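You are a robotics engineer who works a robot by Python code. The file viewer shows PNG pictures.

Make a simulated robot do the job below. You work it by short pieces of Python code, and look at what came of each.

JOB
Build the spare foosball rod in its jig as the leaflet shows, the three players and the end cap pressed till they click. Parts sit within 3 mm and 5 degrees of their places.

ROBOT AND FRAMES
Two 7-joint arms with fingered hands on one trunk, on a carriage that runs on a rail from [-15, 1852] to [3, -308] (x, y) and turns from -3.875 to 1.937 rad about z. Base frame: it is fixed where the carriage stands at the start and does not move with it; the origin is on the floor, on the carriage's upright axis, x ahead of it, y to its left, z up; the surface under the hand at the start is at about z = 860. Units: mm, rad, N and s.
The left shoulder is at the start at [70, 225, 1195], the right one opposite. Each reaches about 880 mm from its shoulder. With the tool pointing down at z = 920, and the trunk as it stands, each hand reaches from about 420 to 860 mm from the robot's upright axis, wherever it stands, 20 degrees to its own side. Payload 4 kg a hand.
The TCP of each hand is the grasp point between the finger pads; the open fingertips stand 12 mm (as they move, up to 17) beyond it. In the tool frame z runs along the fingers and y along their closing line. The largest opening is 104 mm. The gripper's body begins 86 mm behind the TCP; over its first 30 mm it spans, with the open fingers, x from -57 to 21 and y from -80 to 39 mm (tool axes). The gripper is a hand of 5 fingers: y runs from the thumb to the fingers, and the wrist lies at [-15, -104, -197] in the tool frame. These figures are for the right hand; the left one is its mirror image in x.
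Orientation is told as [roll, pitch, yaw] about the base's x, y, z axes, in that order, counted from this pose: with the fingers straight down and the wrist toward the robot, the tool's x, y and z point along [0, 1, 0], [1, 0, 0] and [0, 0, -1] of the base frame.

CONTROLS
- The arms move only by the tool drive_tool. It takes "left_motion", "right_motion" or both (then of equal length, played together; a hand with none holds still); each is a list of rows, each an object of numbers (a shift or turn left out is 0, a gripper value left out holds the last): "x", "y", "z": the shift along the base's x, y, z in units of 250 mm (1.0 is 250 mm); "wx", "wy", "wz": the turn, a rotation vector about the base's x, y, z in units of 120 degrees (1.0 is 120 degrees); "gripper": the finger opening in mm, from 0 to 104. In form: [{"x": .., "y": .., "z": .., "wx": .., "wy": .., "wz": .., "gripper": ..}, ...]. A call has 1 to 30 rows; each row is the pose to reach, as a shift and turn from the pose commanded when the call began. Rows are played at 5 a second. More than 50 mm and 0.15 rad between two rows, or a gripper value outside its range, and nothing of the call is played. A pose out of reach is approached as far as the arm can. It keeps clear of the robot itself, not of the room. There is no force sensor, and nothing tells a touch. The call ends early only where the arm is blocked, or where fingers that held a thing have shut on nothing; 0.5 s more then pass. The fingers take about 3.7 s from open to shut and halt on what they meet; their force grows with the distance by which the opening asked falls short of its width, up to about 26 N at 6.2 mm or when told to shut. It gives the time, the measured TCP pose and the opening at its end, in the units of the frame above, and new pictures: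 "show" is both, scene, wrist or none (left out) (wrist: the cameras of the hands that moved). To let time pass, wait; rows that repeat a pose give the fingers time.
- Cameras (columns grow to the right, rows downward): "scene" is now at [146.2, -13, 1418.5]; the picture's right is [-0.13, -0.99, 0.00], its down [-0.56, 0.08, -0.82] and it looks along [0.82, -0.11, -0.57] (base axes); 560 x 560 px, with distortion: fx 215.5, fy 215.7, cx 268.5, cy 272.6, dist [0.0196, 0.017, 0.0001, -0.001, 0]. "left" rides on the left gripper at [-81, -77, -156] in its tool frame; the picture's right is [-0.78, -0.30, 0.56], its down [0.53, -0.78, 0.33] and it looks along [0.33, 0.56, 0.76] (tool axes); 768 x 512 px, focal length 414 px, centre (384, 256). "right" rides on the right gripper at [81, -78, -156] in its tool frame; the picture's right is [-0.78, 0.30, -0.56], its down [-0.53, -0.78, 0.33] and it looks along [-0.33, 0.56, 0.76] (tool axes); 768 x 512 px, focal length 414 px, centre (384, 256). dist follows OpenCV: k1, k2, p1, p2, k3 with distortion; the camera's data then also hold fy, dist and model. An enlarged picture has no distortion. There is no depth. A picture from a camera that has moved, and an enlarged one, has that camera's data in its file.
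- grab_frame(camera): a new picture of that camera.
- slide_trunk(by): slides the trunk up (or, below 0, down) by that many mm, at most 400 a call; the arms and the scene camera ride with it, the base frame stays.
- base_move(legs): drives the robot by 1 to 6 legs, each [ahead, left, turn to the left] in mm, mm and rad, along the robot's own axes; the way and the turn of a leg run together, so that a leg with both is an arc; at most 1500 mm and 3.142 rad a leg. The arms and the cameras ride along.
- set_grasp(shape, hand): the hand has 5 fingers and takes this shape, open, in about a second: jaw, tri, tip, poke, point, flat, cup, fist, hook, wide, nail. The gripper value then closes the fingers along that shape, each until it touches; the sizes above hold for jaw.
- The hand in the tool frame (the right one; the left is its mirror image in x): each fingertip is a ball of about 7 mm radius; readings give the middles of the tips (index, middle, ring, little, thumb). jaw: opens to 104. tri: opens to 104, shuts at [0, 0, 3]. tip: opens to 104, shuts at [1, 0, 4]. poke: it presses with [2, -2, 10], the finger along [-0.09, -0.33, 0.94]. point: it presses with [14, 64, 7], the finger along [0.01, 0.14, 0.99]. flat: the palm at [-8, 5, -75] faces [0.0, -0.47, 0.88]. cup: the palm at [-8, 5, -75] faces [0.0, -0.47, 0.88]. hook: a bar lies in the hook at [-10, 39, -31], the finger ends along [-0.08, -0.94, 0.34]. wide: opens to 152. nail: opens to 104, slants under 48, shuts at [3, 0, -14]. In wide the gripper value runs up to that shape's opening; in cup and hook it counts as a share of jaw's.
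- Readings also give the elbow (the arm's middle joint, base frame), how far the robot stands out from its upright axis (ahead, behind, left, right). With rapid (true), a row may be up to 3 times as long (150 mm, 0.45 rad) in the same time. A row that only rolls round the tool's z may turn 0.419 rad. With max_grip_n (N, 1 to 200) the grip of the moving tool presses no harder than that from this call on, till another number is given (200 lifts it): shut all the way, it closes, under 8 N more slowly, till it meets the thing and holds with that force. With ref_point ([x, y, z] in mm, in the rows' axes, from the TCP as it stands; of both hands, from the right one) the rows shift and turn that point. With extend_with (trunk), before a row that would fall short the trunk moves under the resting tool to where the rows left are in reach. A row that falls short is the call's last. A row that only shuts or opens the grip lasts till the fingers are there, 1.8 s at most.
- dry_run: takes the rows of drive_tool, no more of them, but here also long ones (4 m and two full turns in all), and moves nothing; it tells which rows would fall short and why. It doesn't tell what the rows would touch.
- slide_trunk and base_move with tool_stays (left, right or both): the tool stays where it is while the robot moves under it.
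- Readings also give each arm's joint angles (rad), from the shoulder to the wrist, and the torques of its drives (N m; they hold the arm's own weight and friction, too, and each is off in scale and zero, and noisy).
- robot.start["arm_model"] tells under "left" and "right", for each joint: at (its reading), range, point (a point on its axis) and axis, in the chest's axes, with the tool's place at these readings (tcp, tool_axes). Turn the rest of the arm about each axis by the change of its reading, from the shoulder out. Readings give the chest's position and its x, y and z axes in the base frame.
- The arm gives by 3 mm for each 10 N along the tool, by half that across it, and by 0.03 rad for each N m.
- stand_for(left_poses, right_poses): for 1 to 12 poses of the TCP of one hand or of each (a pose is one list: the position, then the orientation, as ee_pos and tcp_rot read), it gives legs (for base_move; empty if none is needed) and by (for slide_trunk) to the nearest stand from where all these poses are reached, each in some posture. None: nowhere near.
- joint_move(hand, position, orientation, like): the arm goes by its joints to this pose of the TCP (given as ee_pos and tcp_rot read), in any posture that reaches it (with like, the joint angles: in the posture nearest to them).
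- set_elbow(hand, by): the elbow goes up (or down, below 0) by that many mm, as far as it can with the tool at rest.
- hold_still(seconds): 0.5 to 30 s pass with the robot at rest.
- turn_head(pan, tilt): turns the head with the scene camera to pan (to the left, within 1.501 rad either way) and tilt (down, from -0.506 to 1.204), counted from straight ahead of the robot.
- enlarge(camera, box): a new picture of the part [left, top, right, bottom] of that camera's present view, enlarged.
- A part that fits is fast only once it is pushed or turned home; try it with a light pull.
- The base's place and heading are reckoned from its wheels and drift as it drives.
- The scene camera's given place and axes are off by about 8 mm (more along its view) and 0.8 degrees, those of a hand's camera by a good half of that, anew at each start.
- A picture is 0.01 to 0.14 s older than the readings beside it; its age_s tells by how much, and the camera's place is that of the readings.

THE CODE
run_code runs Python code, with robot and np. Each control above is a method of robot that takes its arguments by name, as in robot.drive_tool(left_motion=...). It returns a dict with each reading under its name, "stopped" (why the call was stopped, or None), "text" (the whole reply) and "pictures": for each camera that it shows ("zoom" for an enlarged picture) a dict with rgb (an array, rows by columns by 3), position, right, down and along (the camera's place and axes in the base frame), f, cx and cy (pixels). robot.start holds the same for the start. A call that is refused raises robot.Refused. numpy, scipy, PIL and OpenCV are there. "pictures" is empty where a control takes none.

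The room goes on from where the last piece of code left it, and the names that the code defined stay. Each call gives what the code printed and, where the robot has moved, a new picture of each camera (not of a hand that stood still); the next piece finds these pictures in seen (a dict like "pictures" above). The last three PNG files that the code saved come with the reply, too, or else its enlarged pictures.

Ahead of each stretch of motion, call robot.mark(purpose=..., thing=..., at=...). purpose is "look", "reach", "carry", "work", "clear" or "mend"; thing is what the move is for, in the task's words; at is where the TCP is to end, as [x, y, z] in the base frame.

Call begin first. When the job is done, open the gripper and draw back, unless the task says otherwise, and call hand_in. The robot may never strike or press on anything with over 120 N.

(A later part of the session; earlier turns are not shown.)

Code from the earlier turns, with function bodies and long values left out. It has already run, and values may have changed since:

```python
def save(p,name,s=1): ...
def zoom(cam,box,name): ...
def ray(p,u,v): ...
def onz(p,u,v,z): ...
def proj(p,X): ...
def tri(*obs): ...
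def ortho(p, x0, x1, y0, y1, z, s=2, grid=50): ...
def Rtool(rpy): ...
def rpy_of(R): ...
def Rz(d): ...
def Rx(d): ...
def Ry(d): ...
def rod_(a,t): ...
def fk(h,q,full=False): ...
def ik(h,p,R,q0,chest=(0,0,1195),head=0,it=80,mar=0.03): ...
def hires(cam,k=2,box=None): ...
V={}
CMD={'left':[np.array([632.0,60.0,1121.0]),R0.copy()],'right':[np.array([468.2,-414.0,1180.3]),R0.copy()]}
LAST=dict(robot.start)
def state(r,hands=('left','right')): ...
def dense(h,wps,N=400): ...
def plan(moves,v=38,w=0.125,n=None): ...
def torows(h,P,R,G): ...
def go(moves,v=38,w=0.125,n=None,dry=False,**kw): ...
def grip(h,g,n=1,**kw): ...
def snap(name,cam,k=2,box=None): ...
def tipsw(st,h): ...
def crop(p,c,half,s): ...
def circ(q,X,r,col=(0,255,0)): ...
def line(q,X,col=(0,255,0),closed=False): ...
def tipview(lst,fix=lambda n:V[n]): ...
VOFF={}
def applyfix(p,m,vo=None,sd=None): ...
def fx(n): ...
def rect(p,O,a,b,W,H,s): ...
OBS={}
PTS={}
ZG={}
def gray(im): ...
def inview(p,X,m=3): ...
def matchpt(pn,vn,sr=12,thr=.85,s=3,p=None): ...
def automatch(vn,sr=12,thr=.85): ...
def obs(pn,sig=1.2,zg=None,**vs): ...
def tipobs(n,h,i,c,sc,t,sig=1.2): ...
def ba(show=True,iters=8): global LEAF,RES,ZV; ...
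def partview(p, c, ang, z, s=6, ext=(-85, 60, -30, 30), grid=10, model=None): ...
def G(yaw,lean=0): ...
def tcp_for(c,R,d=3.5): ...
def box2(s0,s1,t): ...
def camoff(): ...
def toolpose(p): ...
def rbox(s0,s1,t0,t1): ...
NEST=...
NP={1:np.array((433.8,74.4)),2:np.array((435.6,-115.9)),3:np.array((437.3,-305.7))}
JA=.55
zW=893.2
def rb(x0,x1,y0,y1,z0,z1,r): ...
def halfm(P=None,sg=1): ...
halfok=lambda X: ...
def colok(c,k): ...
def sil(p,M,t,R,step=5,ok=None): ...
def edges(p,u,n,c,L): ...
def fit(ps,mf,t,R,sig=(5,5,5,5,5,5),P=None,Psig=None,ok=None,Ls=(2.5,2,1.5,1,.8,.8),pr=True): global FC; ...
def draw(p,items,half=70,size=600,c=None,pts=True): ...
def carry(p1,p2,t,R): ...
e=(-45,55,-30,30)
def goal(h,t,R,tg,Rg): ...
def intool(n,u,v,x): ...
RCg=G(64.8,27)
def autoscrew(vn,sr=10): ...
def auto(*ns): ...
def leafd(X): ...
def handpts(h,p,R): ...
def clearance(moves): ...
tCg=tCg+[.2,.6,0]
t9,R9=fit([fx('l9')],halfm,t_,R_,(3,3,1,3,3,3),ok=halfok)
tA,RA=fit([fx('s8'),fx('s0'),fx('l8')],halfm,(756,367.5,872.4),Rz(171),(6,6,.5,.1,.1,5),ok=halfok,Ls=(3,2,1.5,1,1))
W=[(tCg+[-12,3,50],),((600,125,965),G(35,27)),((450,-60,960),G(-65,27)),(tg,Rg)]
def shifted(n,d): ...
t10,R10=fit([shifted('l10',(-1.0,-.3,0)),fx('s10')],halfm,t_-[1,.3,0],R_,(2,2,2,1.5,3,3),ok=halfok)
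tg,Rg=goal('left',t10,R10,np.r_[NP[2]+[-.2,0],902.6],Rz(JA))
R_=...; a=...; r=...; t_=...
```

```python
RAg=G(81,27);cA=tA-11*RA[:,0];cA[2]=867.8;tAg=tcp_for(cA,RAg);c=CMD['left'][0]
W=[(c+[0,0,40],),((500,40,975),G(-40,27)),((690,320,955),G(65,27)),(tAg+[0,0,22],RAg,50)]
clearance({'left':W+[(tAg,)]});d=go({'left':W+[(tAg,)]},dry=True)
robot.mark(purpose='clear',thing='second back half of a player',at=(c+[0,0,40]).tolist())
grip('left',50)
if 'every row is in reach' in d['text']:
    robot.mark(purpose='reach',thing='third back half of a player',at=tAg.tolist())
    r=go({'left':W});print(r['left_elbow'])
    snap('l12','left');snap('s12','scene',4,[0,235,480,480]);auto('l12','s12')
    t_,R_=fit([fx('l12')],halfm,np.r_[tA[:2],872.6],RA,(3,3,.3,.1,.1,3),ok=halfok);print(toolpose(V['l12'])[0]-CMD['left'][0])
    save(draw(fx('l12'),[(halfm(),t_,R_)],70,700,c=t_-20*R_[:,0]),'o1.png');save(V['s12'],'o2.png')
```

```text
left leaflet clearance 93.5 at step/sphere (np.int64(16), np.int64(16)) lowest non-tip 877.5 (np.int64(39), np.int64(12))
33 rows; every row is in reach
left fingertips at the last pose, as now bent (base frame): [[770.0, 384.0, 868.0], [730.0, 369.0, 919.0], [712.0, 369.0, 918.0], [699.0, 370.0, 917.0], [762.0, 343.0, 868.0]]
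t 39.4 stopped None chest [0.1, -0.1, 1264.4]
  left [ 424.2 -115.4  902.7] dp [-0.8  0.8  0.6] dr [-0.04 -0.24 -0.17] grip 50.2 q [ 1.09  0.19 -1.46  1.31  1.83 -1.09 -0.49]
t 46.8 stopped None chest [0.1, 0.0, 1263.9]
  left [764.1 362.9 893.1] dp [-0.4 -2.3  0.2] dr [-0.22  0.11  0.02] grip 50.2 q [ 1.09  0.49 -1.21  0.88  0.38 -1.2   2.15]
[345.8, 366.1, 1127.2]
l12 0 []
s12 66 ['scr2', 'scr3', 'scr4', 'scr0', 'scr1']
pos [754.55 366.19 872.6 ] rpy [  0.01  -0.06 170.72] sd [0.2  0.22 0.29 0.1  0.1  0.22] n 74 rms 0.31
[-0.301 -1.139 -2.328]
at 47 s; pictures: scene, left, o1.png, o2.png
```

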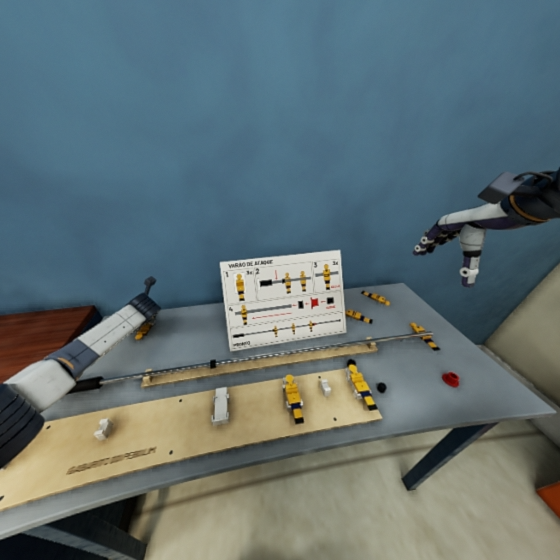

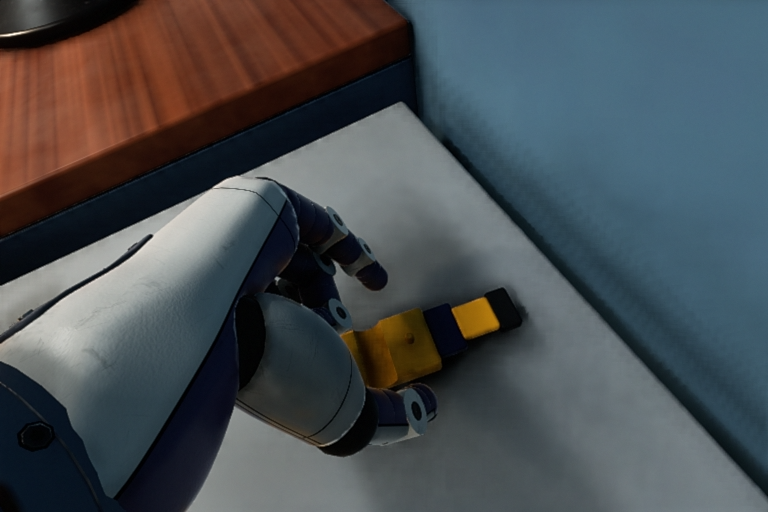

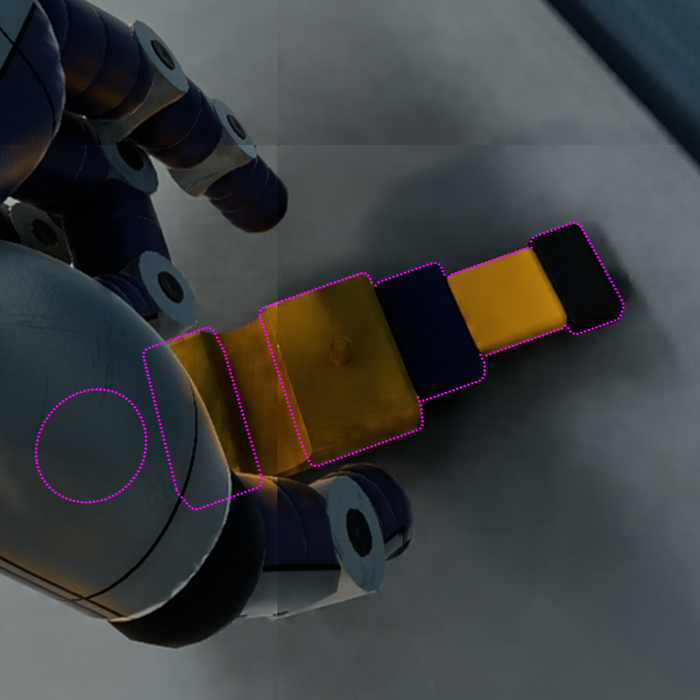

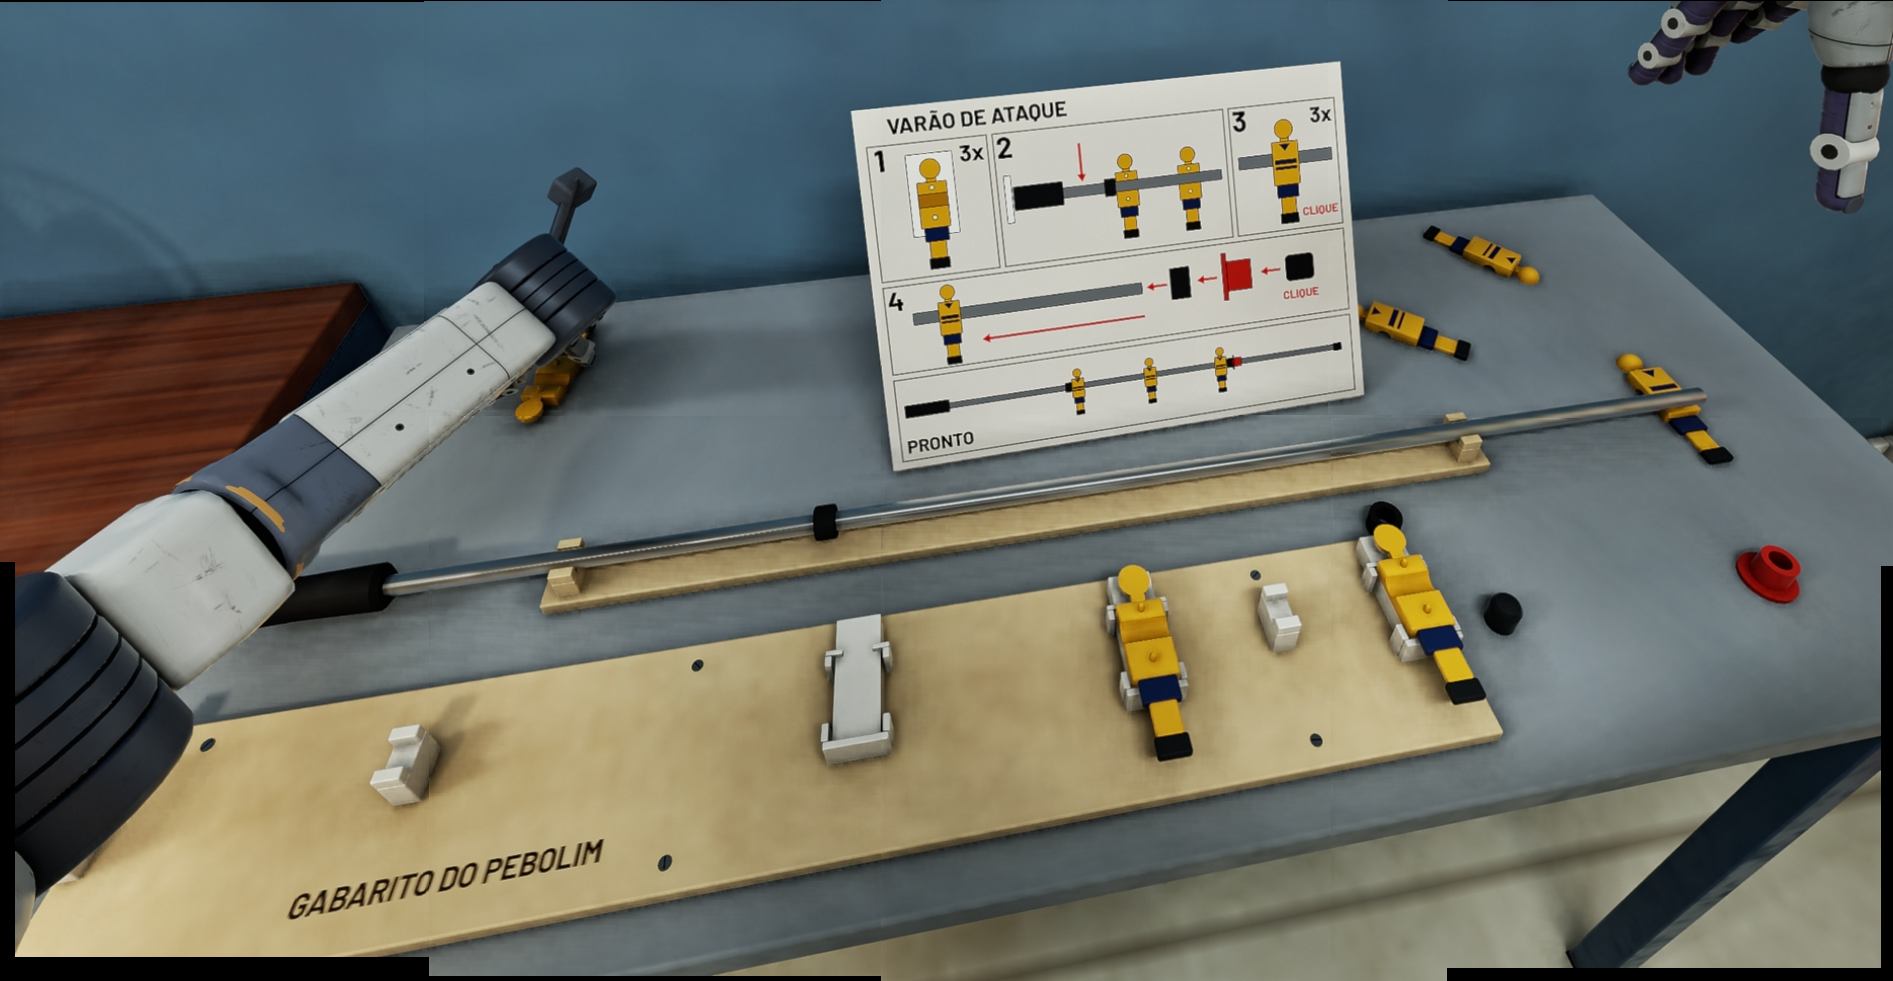

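```python
tAg=tAg+[0,.5,.3]
r=go({'left':[(tAg,RAg,44)]},v=12)
r=grip('left',0);print(r['left_fingertips'])
snap('l13','left')
t13,R13=fit([fx('l13')],halfm,t_,R_,(3,3,1,2,2,3),ok=halfok);dd=toolpose(V['l13'])[0]-CMD['left'][0];print(dd)
if 25<r['left_grip_width']<33:
    tg,Rg=goal('left',t13-dd*[1,1,0],R13,np.r_[NP[1]+[-.2,0],913],Rz(JA));print(tg)
    W=[(tAg+[-12,-3,50],),((640,280,965),G(35,27)),((470,120,960),G(-65,27)),(tg,Rg)]
    robot.mark(purpose='carry',thing='third back half of a player',at=(tg-[0,0,10]).tolist())
    r=go({'left':W})
    snap('l14','left');snap('s14','scene',6,[150,345,340,438]);auto('l14','s14')
    t_,R_=carry(fx('l13'),fx('l14'),t13,R13);t_,R_=fit([fx('l14')],halfm,t_,R_,(2,2,2,3,3,3),ok=halfok)
    a=np.vstack([partview(fx(n),NP[1],JA,zW,6,e,model=NEST) for n in('l14','s14')])
    save(np.hstack([draw(fx('l14'),[(halfm(),t_,R_)],60,720,c=t_-[25,0,0]),a]),'o1.png');print(toolpose(V['l14'])[0]-CMD['left'][0])
    save(draw(fx('s14'),[(halfm(),t_,R_)],70,720,c=t_-[20,0,0]),'o2.png')
```

```text
t 48.0 stopped None chest [0.1, -0.6, 1263.3]
  left [763.9 366.5 871.3] dp [-0.6  0.8  0.1] dr [-0.22  0.11  0.19] grip 44.2 q [ 1.06  0.46 -1.21  0.82  0.37 -1.15  2.16]
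t 49.8 stopped None chest [0.5, -0.7, 1263.3]
  left [763.9 366.4 871.3] dp [-0.6  0.7  0.1] dr [-0.27  0.11  0.19] grip 28.1 q [ 1.06  0.46 -1.21  0.83  0.36 -1.15  2.16]
[[0.6, 20.0, 3.2], [8.3, -3.4, -52.6], [25.1, -6.7, -60.9], [36.1, -8.0, -67.4], [-1.1, -21.4, 3.1]]
pos [755.53 366.57 872.5 ] rpy [  0.68  -0.92 171.64] sd [0.28 0.52 0.89 1.63 0.76 0.45] n 71 rms 0.35
[ 0.157  0.522 -1.491]
[424.535  73.277 911.876]
t 56.9 stopped None chest [0.4, -0.4, 1265.1]
  left [424.8  72.7 912. ] dp [ 0.3 -0.6  0.1] dr [ 0.23  0.1  -0.04] grip 28.3 q [ 1.06  0.64 -1.39  1.55  1.97 -1.23 -0.71]
l14 6 []
s14 0 ['scr2', 'scr3', 'scr4']
pos [435.43  72.07 912.53] rpy [ 0.11 -0.36 -0.08] sd [0.23 0.57 1.13 1.94 0.81 0.42] n 113 rms 0.57
[ 1.588 -1.714 -0.856]
at 57 s; pictures: scene, left, o1.png, o2.png
```

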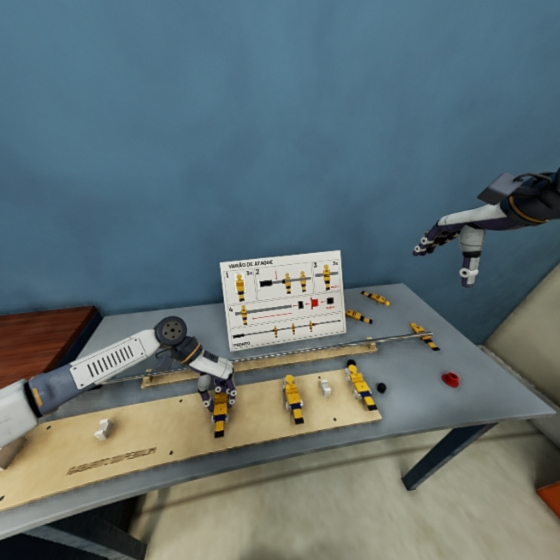

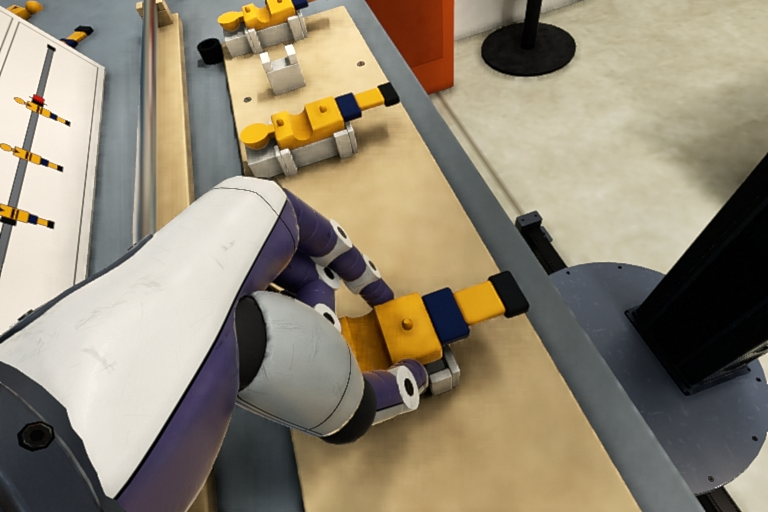

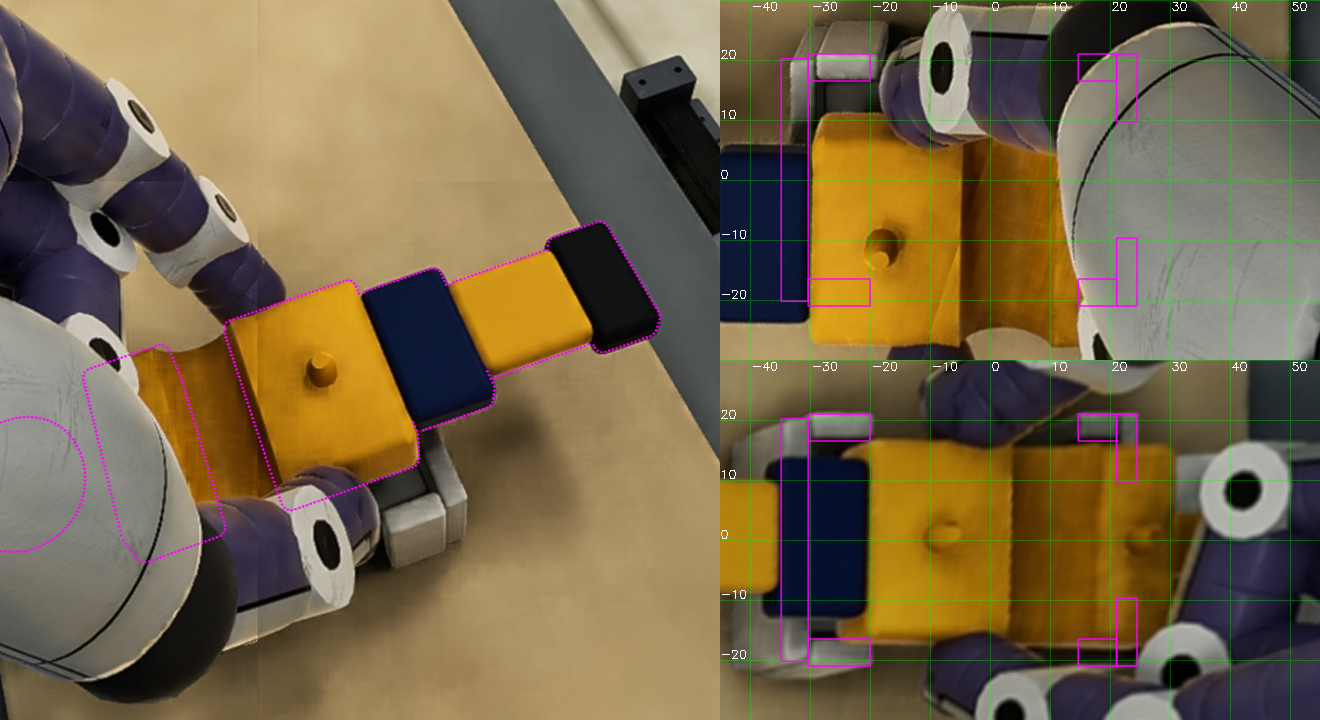

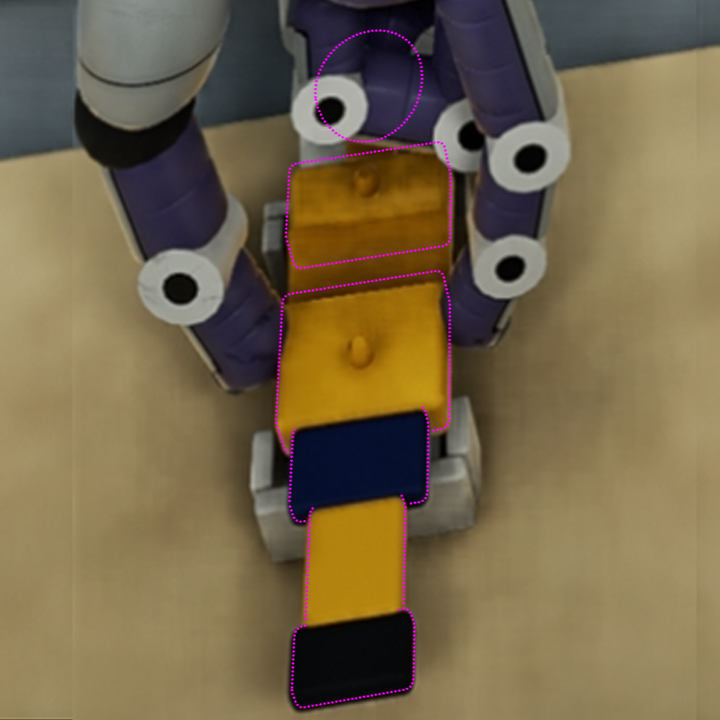

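```python
t14,R14=fit([shifted('l14',(-1.3,-.2,0)),fx('s14')],halfm,t_-[1.3,.2,0],R_,(2,2,2,1.5,3,3),ok=halfok)
tg,Rg=goal('left',t14,R14,np.r_[NP[1]+[-.1,0],902.8],Rz(JA));print(tg-CMD['left'][0])
if np.abs(tg-CMD['left'][0])[:2].max()<3.5:
    r=go({'left':[(tg+[0,0,6],Rg),(tg,Rg)]},v=4)
    snap('l15','left');snap('s15','scene',6,[0,345,280,500]);auto('s15','l15')
    t_,R_=carry(fx('l14'),fx('l15'),t_,R_);t_,R_=fit([fx('l15'),fx('s15')],halfm,t_,R_,(2,2,2,3,3,3),ok=halfok)
    a=np.vstack([partview(fx(n),NP[1],JA,zW,6,e,model=NEST) for n in('l15','s15')])
    save(np.hstack([draw(fx('l15'),[(halfm(),t_,R_)],60,720,c=t_-[25,0,0]),a]),'o1.png');print(toolpose(V['l15'])[0]-CMD['left'][0]);save(V['s15'],'o2.png')
```

```text
pos [434.46  71.77 912.24] rpy [-0.28  0.59 -0.56] sd [0.09 0.16 0.29 0.94 0.32 0.15] n 278 rms 0.61
[-0.783  2.439 -9.535]
t 58.4 stopped None chest [1.1, 0.2, 1264.8]
  left [424.1  75.4 902.8] dp [ 0.3 -0.3  0.5] dr [-0.27  0.   -0.05] grip 28.2 q [ 1.06  0.66 -1.42  1.56  1.97 -1.19 -0.72]
s15 6 ['scr2', 'scr0', 'scr1']
l15 5 []
pos [433.63  75.23 902.93] rpy [-2.42 -0.47  0.47] sd [0.09 0.18 0.31 1.23 0.35 0.15] n 251 rms 0.6
[ 0.756 -0.823  0.094]
at 58 s; pictures: scene, left, o1.png, o2.png
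```

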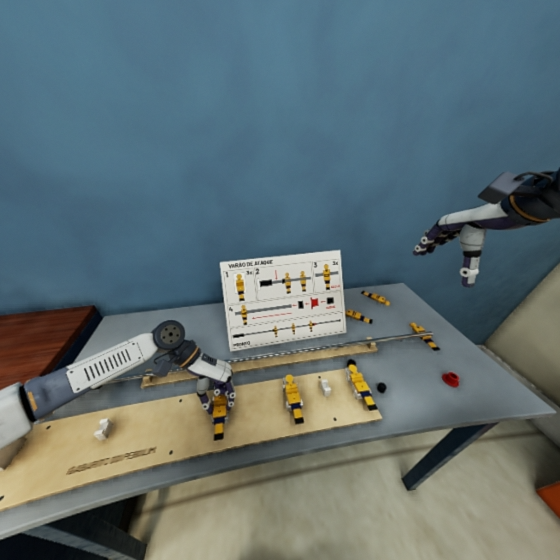

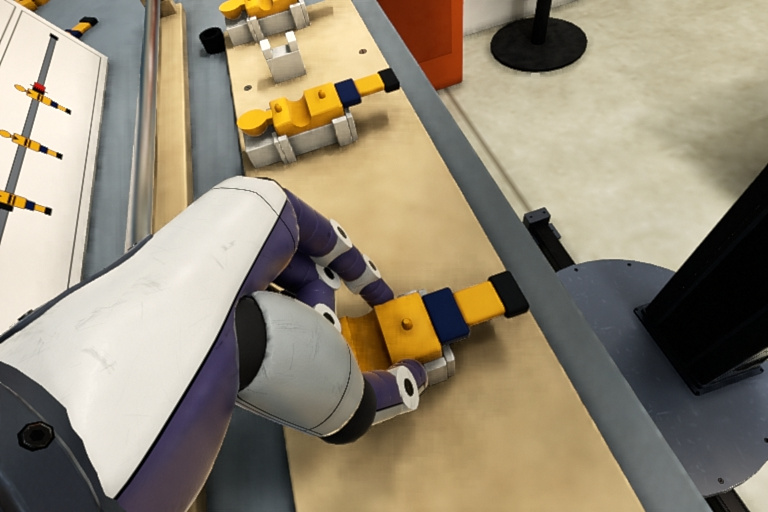

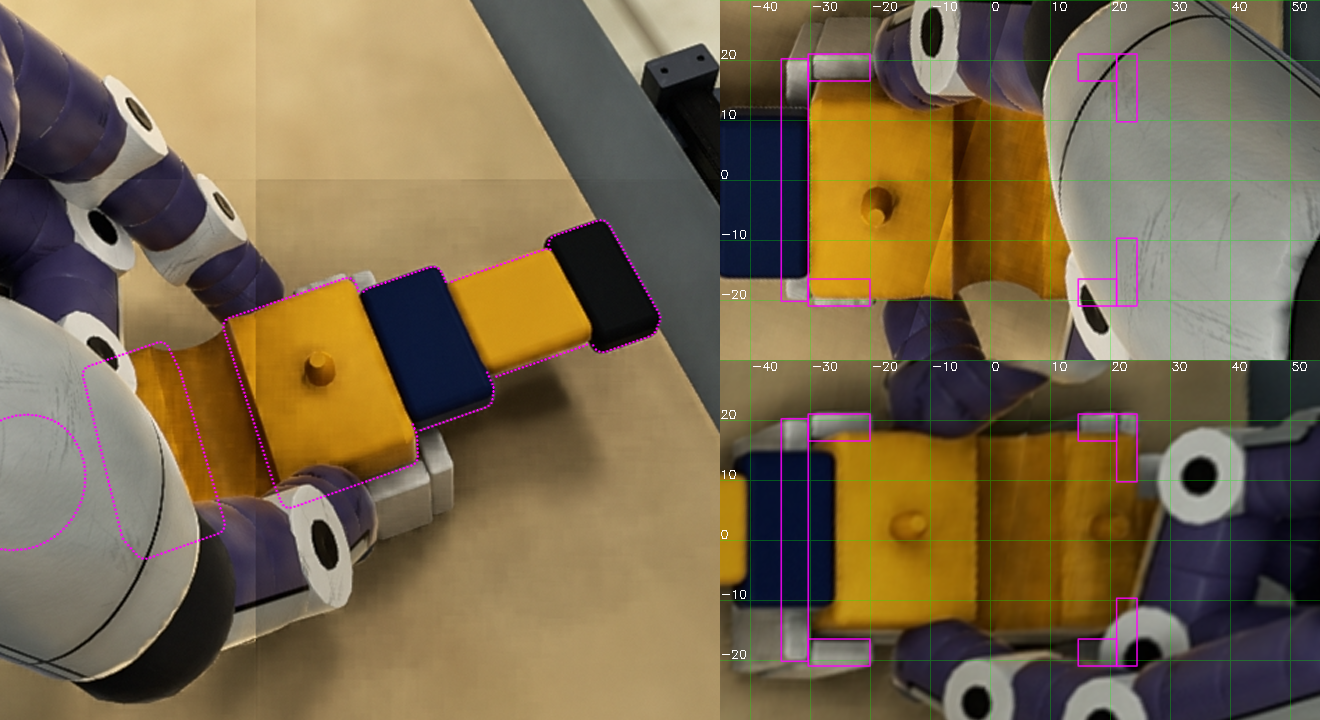

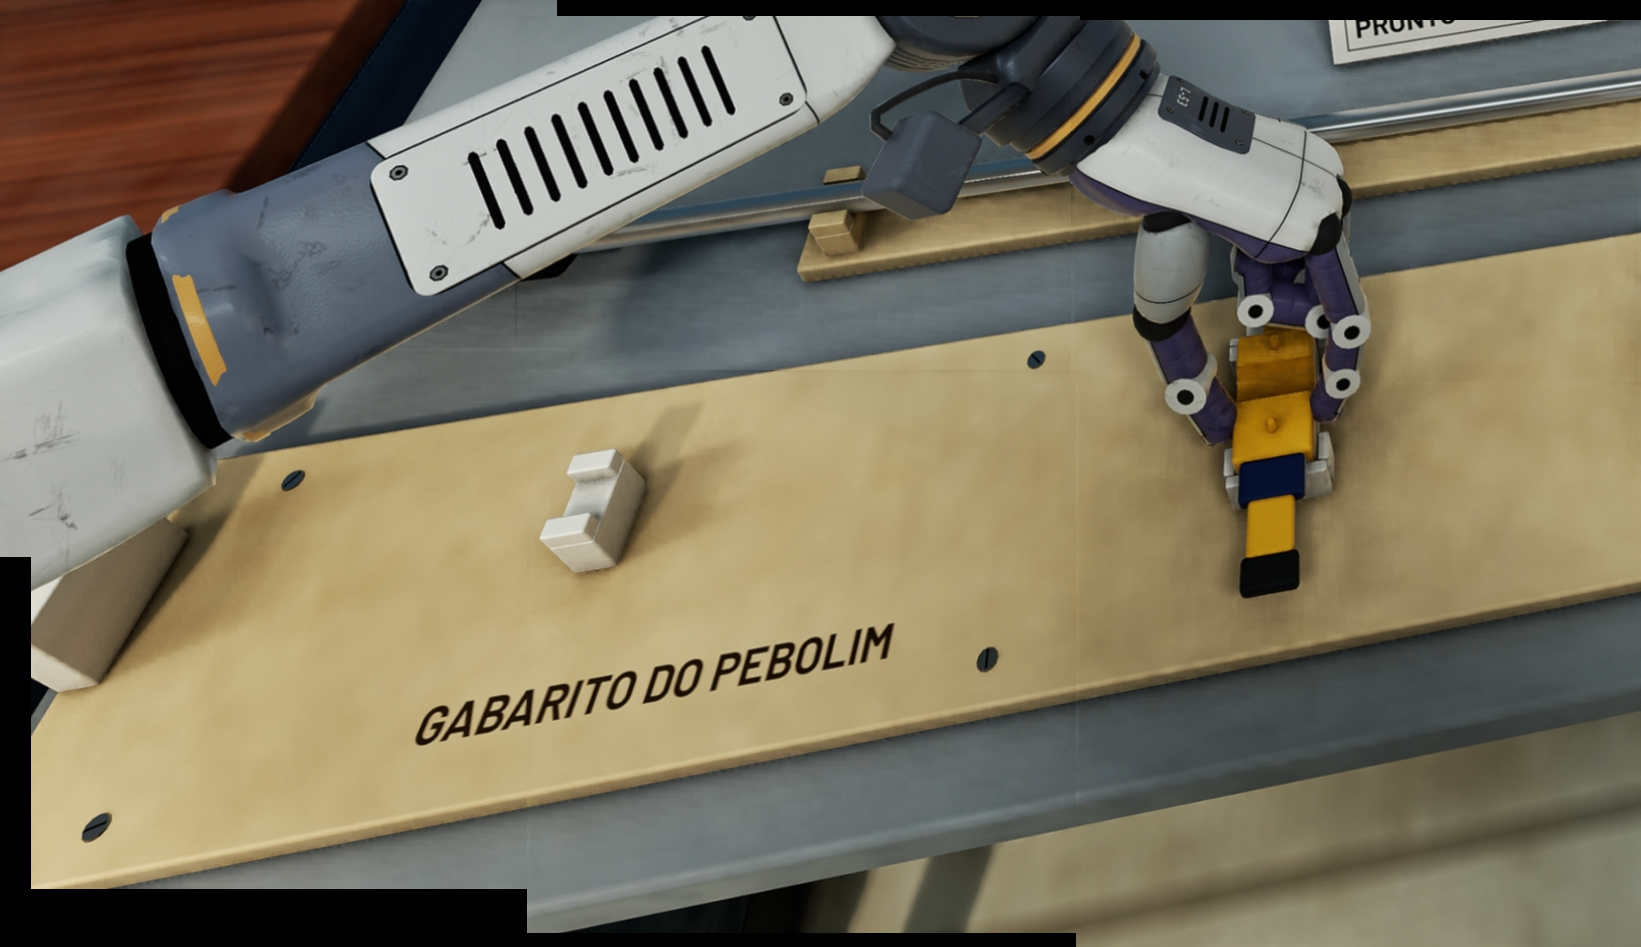

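```python
PTS['scr5']=onz(fx('s15'),96,827,ZV['board']);ZG['scr5']='board';auto('s15')
obs('scr3',l14=(495,199));obs('scr4',l14=(722,127))
for k in [('l14','scr3'),('l14','scr4')]: OBS[k]=OBS[k][:2]+(2.,)
ba(['s15','l14','l15','l10']);print({k:v.round(1) for k,v in PTS.items() if k[:2] in('sc','cr','n3')})
p=fx('s15');print('stop',onz(p,100,684,ZV['board']),onz(p,187,537,ZV['board']),onz(p,58,692,ZV['board']))
def onx(p,u,v,x):
    o,d=ray(p,u,v);return o+d*(x-o[0])/d[0]
def ony(p,u,v,y):
    o,d=ray(p,u,v);return o+d*(y-o[1])/d[1]
ys=onz(p,100,684,ZV['board'])[1];print('stop top',ony(p,35,630,ys),ony(p,60,580,ys))
print('saddle L',onz(p,615,567,ZV['board']),onz(p,577,573,ZV['board']),onz(p,645,484,ZV['board']))
_a=np.radians(np.arange(0,360,6))
def cyl(y0,y1,r,b=0.):   # axis along local y
    rings=[(y0,r),(y1,r)] if not b else [(y+k*b*(1-np.sin(a)),r-b*(1-np.cos(a))) for y,k in((y0,1),(y1,-1)) for a in np.radians([0,30,60,90])]
    return np.vstack([np.c_[q*np.cos(_a),np.full(len(_a),y),q*np.sin(_a)] for y,q in rings])
cm=lambda P:[(cyl(-P[0]/2,P[0]/2,P[1],.5),'k')]
print('collar');tK,RK,PK=fit([fx(n) for n in('l0','l1','s1','s12')],cm,(554.3,101,894.5),Rz(.45),(3,5,3,.1,.1,.1),np.array([14,13.5]),[2,2],Ls=(4,3,2,1.5,1,1));print(PK)
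hm=lambda P:[(cyl(-P[0]/2,P[0]/2,P[1],3),'k')]
print('handle',onz(fx('s1'),150,597,894.5),onz(fx('s1'),345,568,894.5),'tip',onz(fx('s1'),1741,377,894.5),tri((fx('s12'),1703,395),(fx('l4'),495,256),(fx('r7'),768,785)))
a=ortho(fx('s1'),510,600,380,580,tK[2],6,10);b=ortho(fx('s12'),520,600,-700,-500,tK[2],6,10)
save(np.vstack([a,b]),'o1.png');save(np.hstack([draw(fx(n),[(cm(PK),tK,RK)],35,400) for n in('l0','l1','s1','s12')]),'o2.png')
```

```text
s15 6 ['scr2', 'scr0', 'scr1', 'scr5']
scene [ 0.1 -2.3 -3.2  4.   7.  15.8  0.3] sd [1.2 1.3 1.3 2.1 1.7 1.  2.1]
left [-0.9 -0.6 -1.5 -1.3 -2.8  5.1 -0.4] sd [0.5 0.5 0.8 1.2 1.5 1.2 2.1]
right [-1.6  2.   8.3 -7.5  1.6  1.2  0.2] sd [0.8 0.9 1.3 2.4 2.2 1.5 2.7]
z {'board': (np.float64(871.4), np.float64(0.7)), 'cr': (np.float64(894.6), np.float64(0.9)), 'peg': (np.float64(875.7), np.float64(0.8))} leaf [692.8 -10.3 173.3] stands {}
  l10 2 med 0.06 off [-0.3 -0.  -0.3  0.3  0.5 -0.3] {}
  l14 8 med 0.18 off [-0.3 -0.1  0.3 -0.7  0.1 -0.8] {}
  l15 5 med 0.11 off [ 0.  -0.1 -0.2  0.7  0.2 -0.1] {}
  s15 10 med 0.06 off [ 0.  -0.  -0.1 -0.1  0.2 -0.2] {}
{'scr2': array([473.8, 184.7, 871.4]), 'scr3': array([ 477.1, -210.6,  871.4]), 'cr1n': array([541.3, 285. , 894.6]), 'cr1f': array([564.8, 286.1, 894.6]), 'cr2n': array([ 546.8, -414.5,  894.6]), 'cr2f': array([ 570.4, -414.4,  894.6]), 'scr4': array([ 367. , -211.5,  871.4]), 'n3g': array([ 412.2, -286.6,  892.8]), 'scr0': array([471.3, 485.2, 871.4]), 'scr1': array([363.6, 183.7, 871.4]), 'scr5': array([361.1, 484.3, 871.4])}
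stop [406.396 513.626 871.433] [455.05  514.88  871.433] [406.083 527.504 871.433]
stop top [410.066 513.626 913.054] [424.381 513.626 916.352]
saddle L [417.304 337.304 871.433] [417.417 351.438 871.433] [447.226 337.877 871.433]
collar
pos [553.58 100.53 894.36] rpy [-0.    0.    0.45] sd [0.08 0.13 0.17 0.1  0.1  0.1 ] n 165 rms 0.53
[14.464 12.257]
handle [548.324 518.007 894.5  ] [551.097 403.46  894.5  ] tip [ 560.038 -635.415  894.5  ] (array([ 559.15 , -633.135,  895.025]), [0.6, 1.3, 1.7])
at 58 s; pictures: o1.png, o2.png
```

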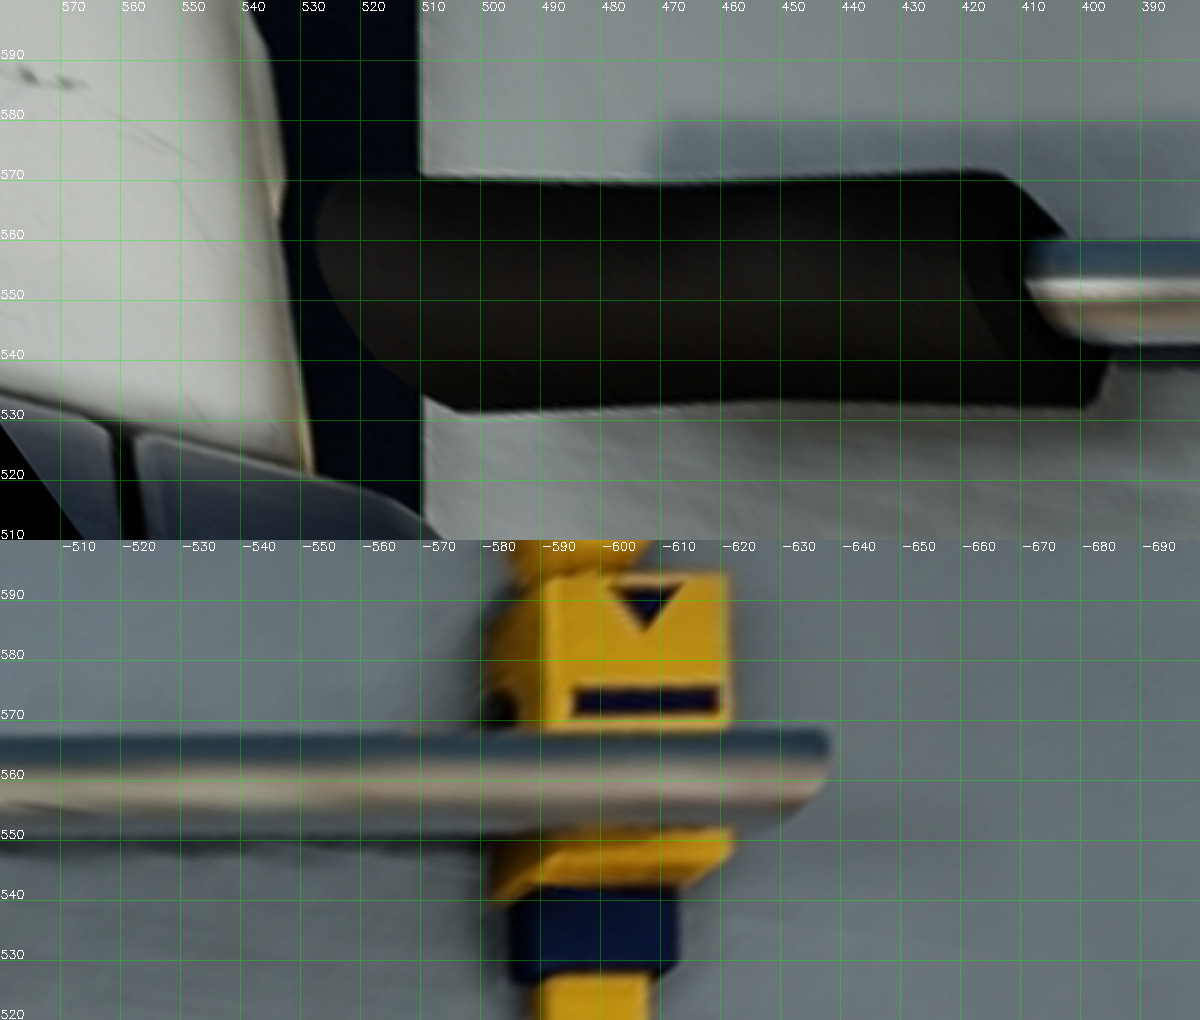

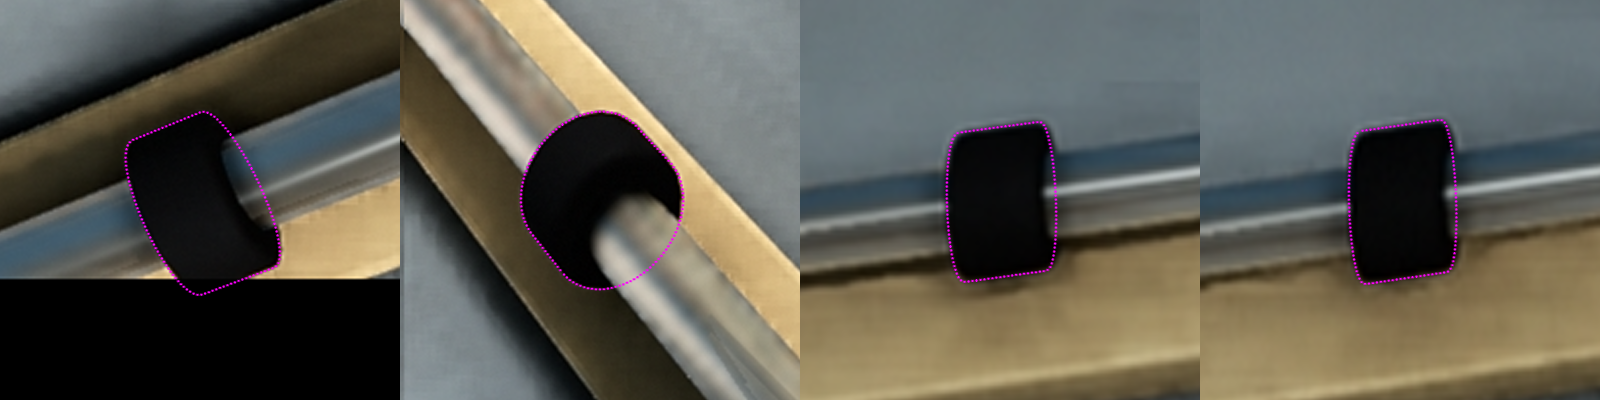

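```python
RR=G(.5,0);rodx=lambda y:553.9+(100.5-y)*.0085;jigx=lambda y:433.8+(74.4-y)*.0094
YL,YR=225.,-250.
gL=np.array([rodx(YL),YL,896.6]);gR=np.array([rodx(YR),YR,896.6]);pL=np.array([jigx(YL),YL-1.2,904.8]);pR=np.array([jigx(YR),YR-1.2,904.8])
c=CMD['left'][0]
WL=[(c+[0,0,42],),((500,170,965),G(-25,8)),(gL+[0,0,28],RR,40)]
WR=[((480,-395,1200),),((530,-290,1020),RR,60),(gR+[0,0,28],RR,40)]
U=np.array([0,0,45.])
M={'left':WL+[(gL,),(gL+U,),(pL+U,),(pL,)],'right':WR+[(gR,),(gR+U,),(pR+U,),(pR,)]}
clearance(M);go(M,dry=True)
for h,ps_ in(('left',(gL,pL+U,pL)),('right',(gR,pR+U,pR))):
    for p_ in ps_:
        q,e_,m,el,wr=ik(h,p_,RR,LAST[h+'_joint angles'],(0,0,1265));print(h,q.round(2),round(e_,1),round(m,2),el.round())
hok=lambda X:X[:,1]>30
th,Rh,Ph=fit([fx('s1')],hm,(550.8,459,894.8),Rz(.45),(1,5,.2,.1,.1,.1),np.array([110,15.5]),[.01,1],ok=lambda X:X[:,1]<-40,Ls=(4,3,2,1.5,1,1));print(Ph)
im=draw(fx('s1'),[(hm(Ph),th,Rh)],90,900);save(np.clip(255*(im/255.)**.5,0,255).astype(np.uint8),'o1.png')
```

```text
left leaflet clearance 129.6 at step/sphere (np.int64(0), np.int64(9)) lowest non-tip 911.7 (np.int64(27), np.int64(14))
right leaflet clearance 36.2 at step/sphere (np.int64(27), np.int64(16)) lowest non-tip 911.7 (np.int64(27), np.int64(14))
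30 rows; every row is in reach
left fingertips at the last pose, as now bent (base frame): [[452.0, 224.0, 901.0], [430.0, 232.0, 964.0], [428.0, 249.0, 970.0], [426.0, 261.0, 975.0], [410.0, 223.0, 902.0]]
right fingertips at the last pose, as now bent (base frame): [[495.0, -244.0, 901.0], [496.0, -261.0, 900.0], [496.0, -278.0, 904.0], [494.0, -293.0, 923.0], [378.0, -251.0, 902.0]]
left [ 0.97  0.94 -1.35  1.91  0.56 -1.11  1.15] 0.0 0.61 [ 252.  487. 1146.]
left [ 0.95  1.16 -1.35  2.38  0.52 -1.3   1.33] 0.0 0.14 [ 197.  529. 1179.]
left [ 0.79  1.12 -1.33  2.3   0.39 -1.24  1.33] 0.0 0.21 [ 191.  523. 1153.]
right [ 0.52  0.82 -0.73  1.88  0.51 -1.22  0.76] 0.0 0.63 [ 203. -465. 1063.]
right [ 0.34  1.09 -0.64  2.35  0.54 -1.34  1.  ] 0.0 0.16 [ 140. -521. 1113.]
right [ 0.2   1.03 -0.62  2.28  0.41 -1.26  0.96] 0.0 0.23 [ 124. -510. 1086.]
pos [550.62 460.11 894.8 ] rpy [ 0.   -0.    0.45] sd [0.8  0.67 0.2  0.1  0.1  0.1 ] n 14 rms 0.24
[110.   15.3]
at 58 s; pictures: scene, o1.png
```

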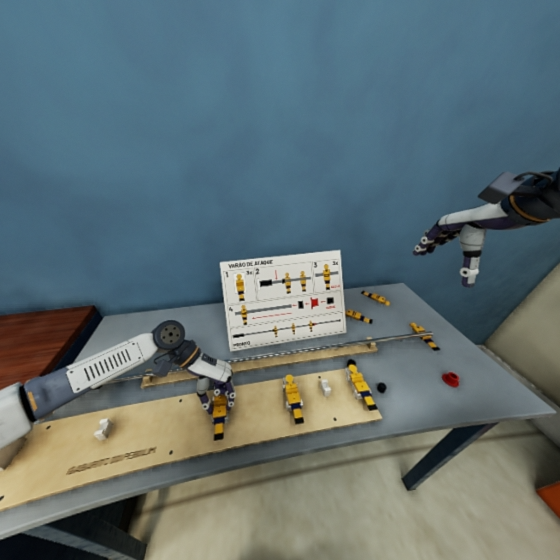

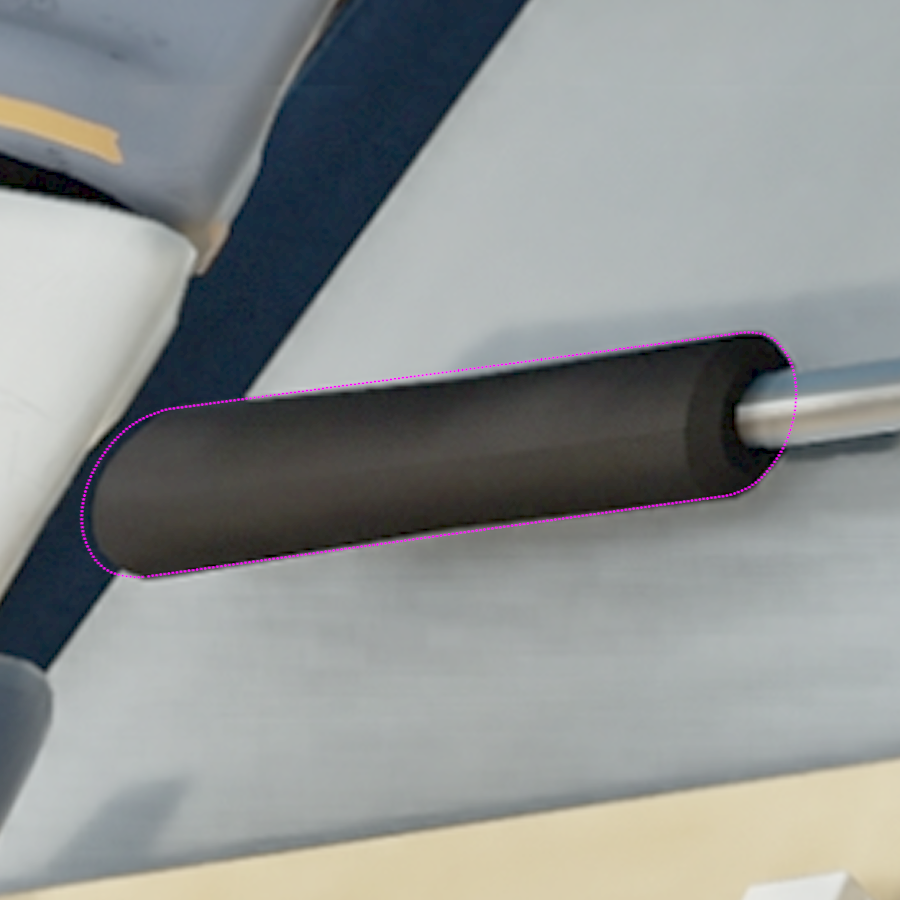

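```python
robot.mark(purpose='clear',thing='third back half of a player',at=(c+[0,0,42]).tolist())
grip('left',50)
robot.mark(purpose='reach',thing='rod',at=gR.tolist())
r=robot.set_grasp(shape='tip',hand='right');state(r,['right'])
r=go({'left':WL,'right':WR});print(r['left_fingertips'],r['right_fingertips'])
snap('l16','left');snap('r16','right');snap('s16','scene',4,[0,235,480,500]);auto('l16','r16','s16')
ba(['l16','r16','s16']);print(toolpose(V['l16'])[0]+VOFF.get('l16',np.zeros(6))[:3]-CMD['left'][0],toolpose(V['r16'])[0]+VOFF.get('r16',np.zeros(6))[:3]-CMD['right'][0])
save(V['l16'],'o1.png');save(V['r16'],'o2.png');save(V['s16'],'o3.png')
```

```text
t 60.0 stopped None chest [1.1, 0.2, 1264.8]
  left [424.1  75.5 903. ] dp [ 0.3 -0.2  0.7] dr [-0.21 -0.11 -0.1 ] grip 50.2 q [ 1.06  0.66 -1.42  1.56  1.97 -1.19 -0.72]
t 60.9 stopped None chest [1.1, 0.2, 1264.8]
  right [ 467.9 -412.4 1250. ] dp [-0.3  1.6 -0.3] dr [-0.11 -0.06 -0.06] grip 97.5 q [ 0.98  1.26 -0.23  1.96  1.34 -1.79  0.45]
t 65.5 stopped None chest [0.4, 0.2, 1266.0]
  left [553.2 225.5 926.7] dp [0.4 0.5 2.1] dr [ 0.06 -0.11  0.07] grip 41.4 q [ 1.08  0.96 -1.41  1.95  0.63 -1.13  1.17]
  right [ 557.2 -249.2  923.6] dp [ 0.3  0.8 -1. ] dr [-0.    0.11  0.07] grip 41.6 q [ 0.52  0.8  -0.65  1.92  0.54 -1.3   0.72]
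[[0.1, 26.7, 3.8], [8.9, -3.5, -46.8], [25.9, -6.8, -55.7], [36.7, -7.6, -61.4], [-0.1, -29.0, 3.2]] [[0.2, 26.1, 4.3], [-8.9, -3.4, -47.3], [-25.2, -6.5, -55.6], [-37.0, -9.0, -62.1], [0.2, -27.4, 3.1]]
l16 0 []
r16 14 ['scr3']
s16 63 ['scr0', 'scr1', 'scr5']
scene [ 0.3 -2.3 -3.3  3.9  6.8 15.9  0.5] sd [1.2 1.2 1.3 2.  1.6 1.  2. ]
left [-0.9 -0.6 -1.6 -1.4 -2.8  5.1 -0.4] sd [0.5 0.5 0.8 1.2 1.5 1.1 2.1]
right [-1.6  2.2  9.  -7.1  1.3  1.5 -0.8] sd [0.6 0.8 1.  2.2 1.7 1.3 2.5]
z {'board': (np.float64(871.6), np.float64(0.7)), 'cr': (np.float64(894.7), np.float64(0.9)), 'peg': (np.float64(875.8), np.float64(0.8))} leaf [692.6 -10.3 173.4] stands {}
  r16 15 med 0.15 off [ 0.2 -0.  -0.5  0.4 -0.1 -0.2] {}
  s16 66 med 0.05 off [ 0.1 -0.1 -0.1  0.   0.1  0.1] {}
[ 0.684 -0.453 -1.046] [-0.665 -0.752 -1.108]
at 66 s; pictures: scene, right, left, o1.png, o2.png, o3.png
```

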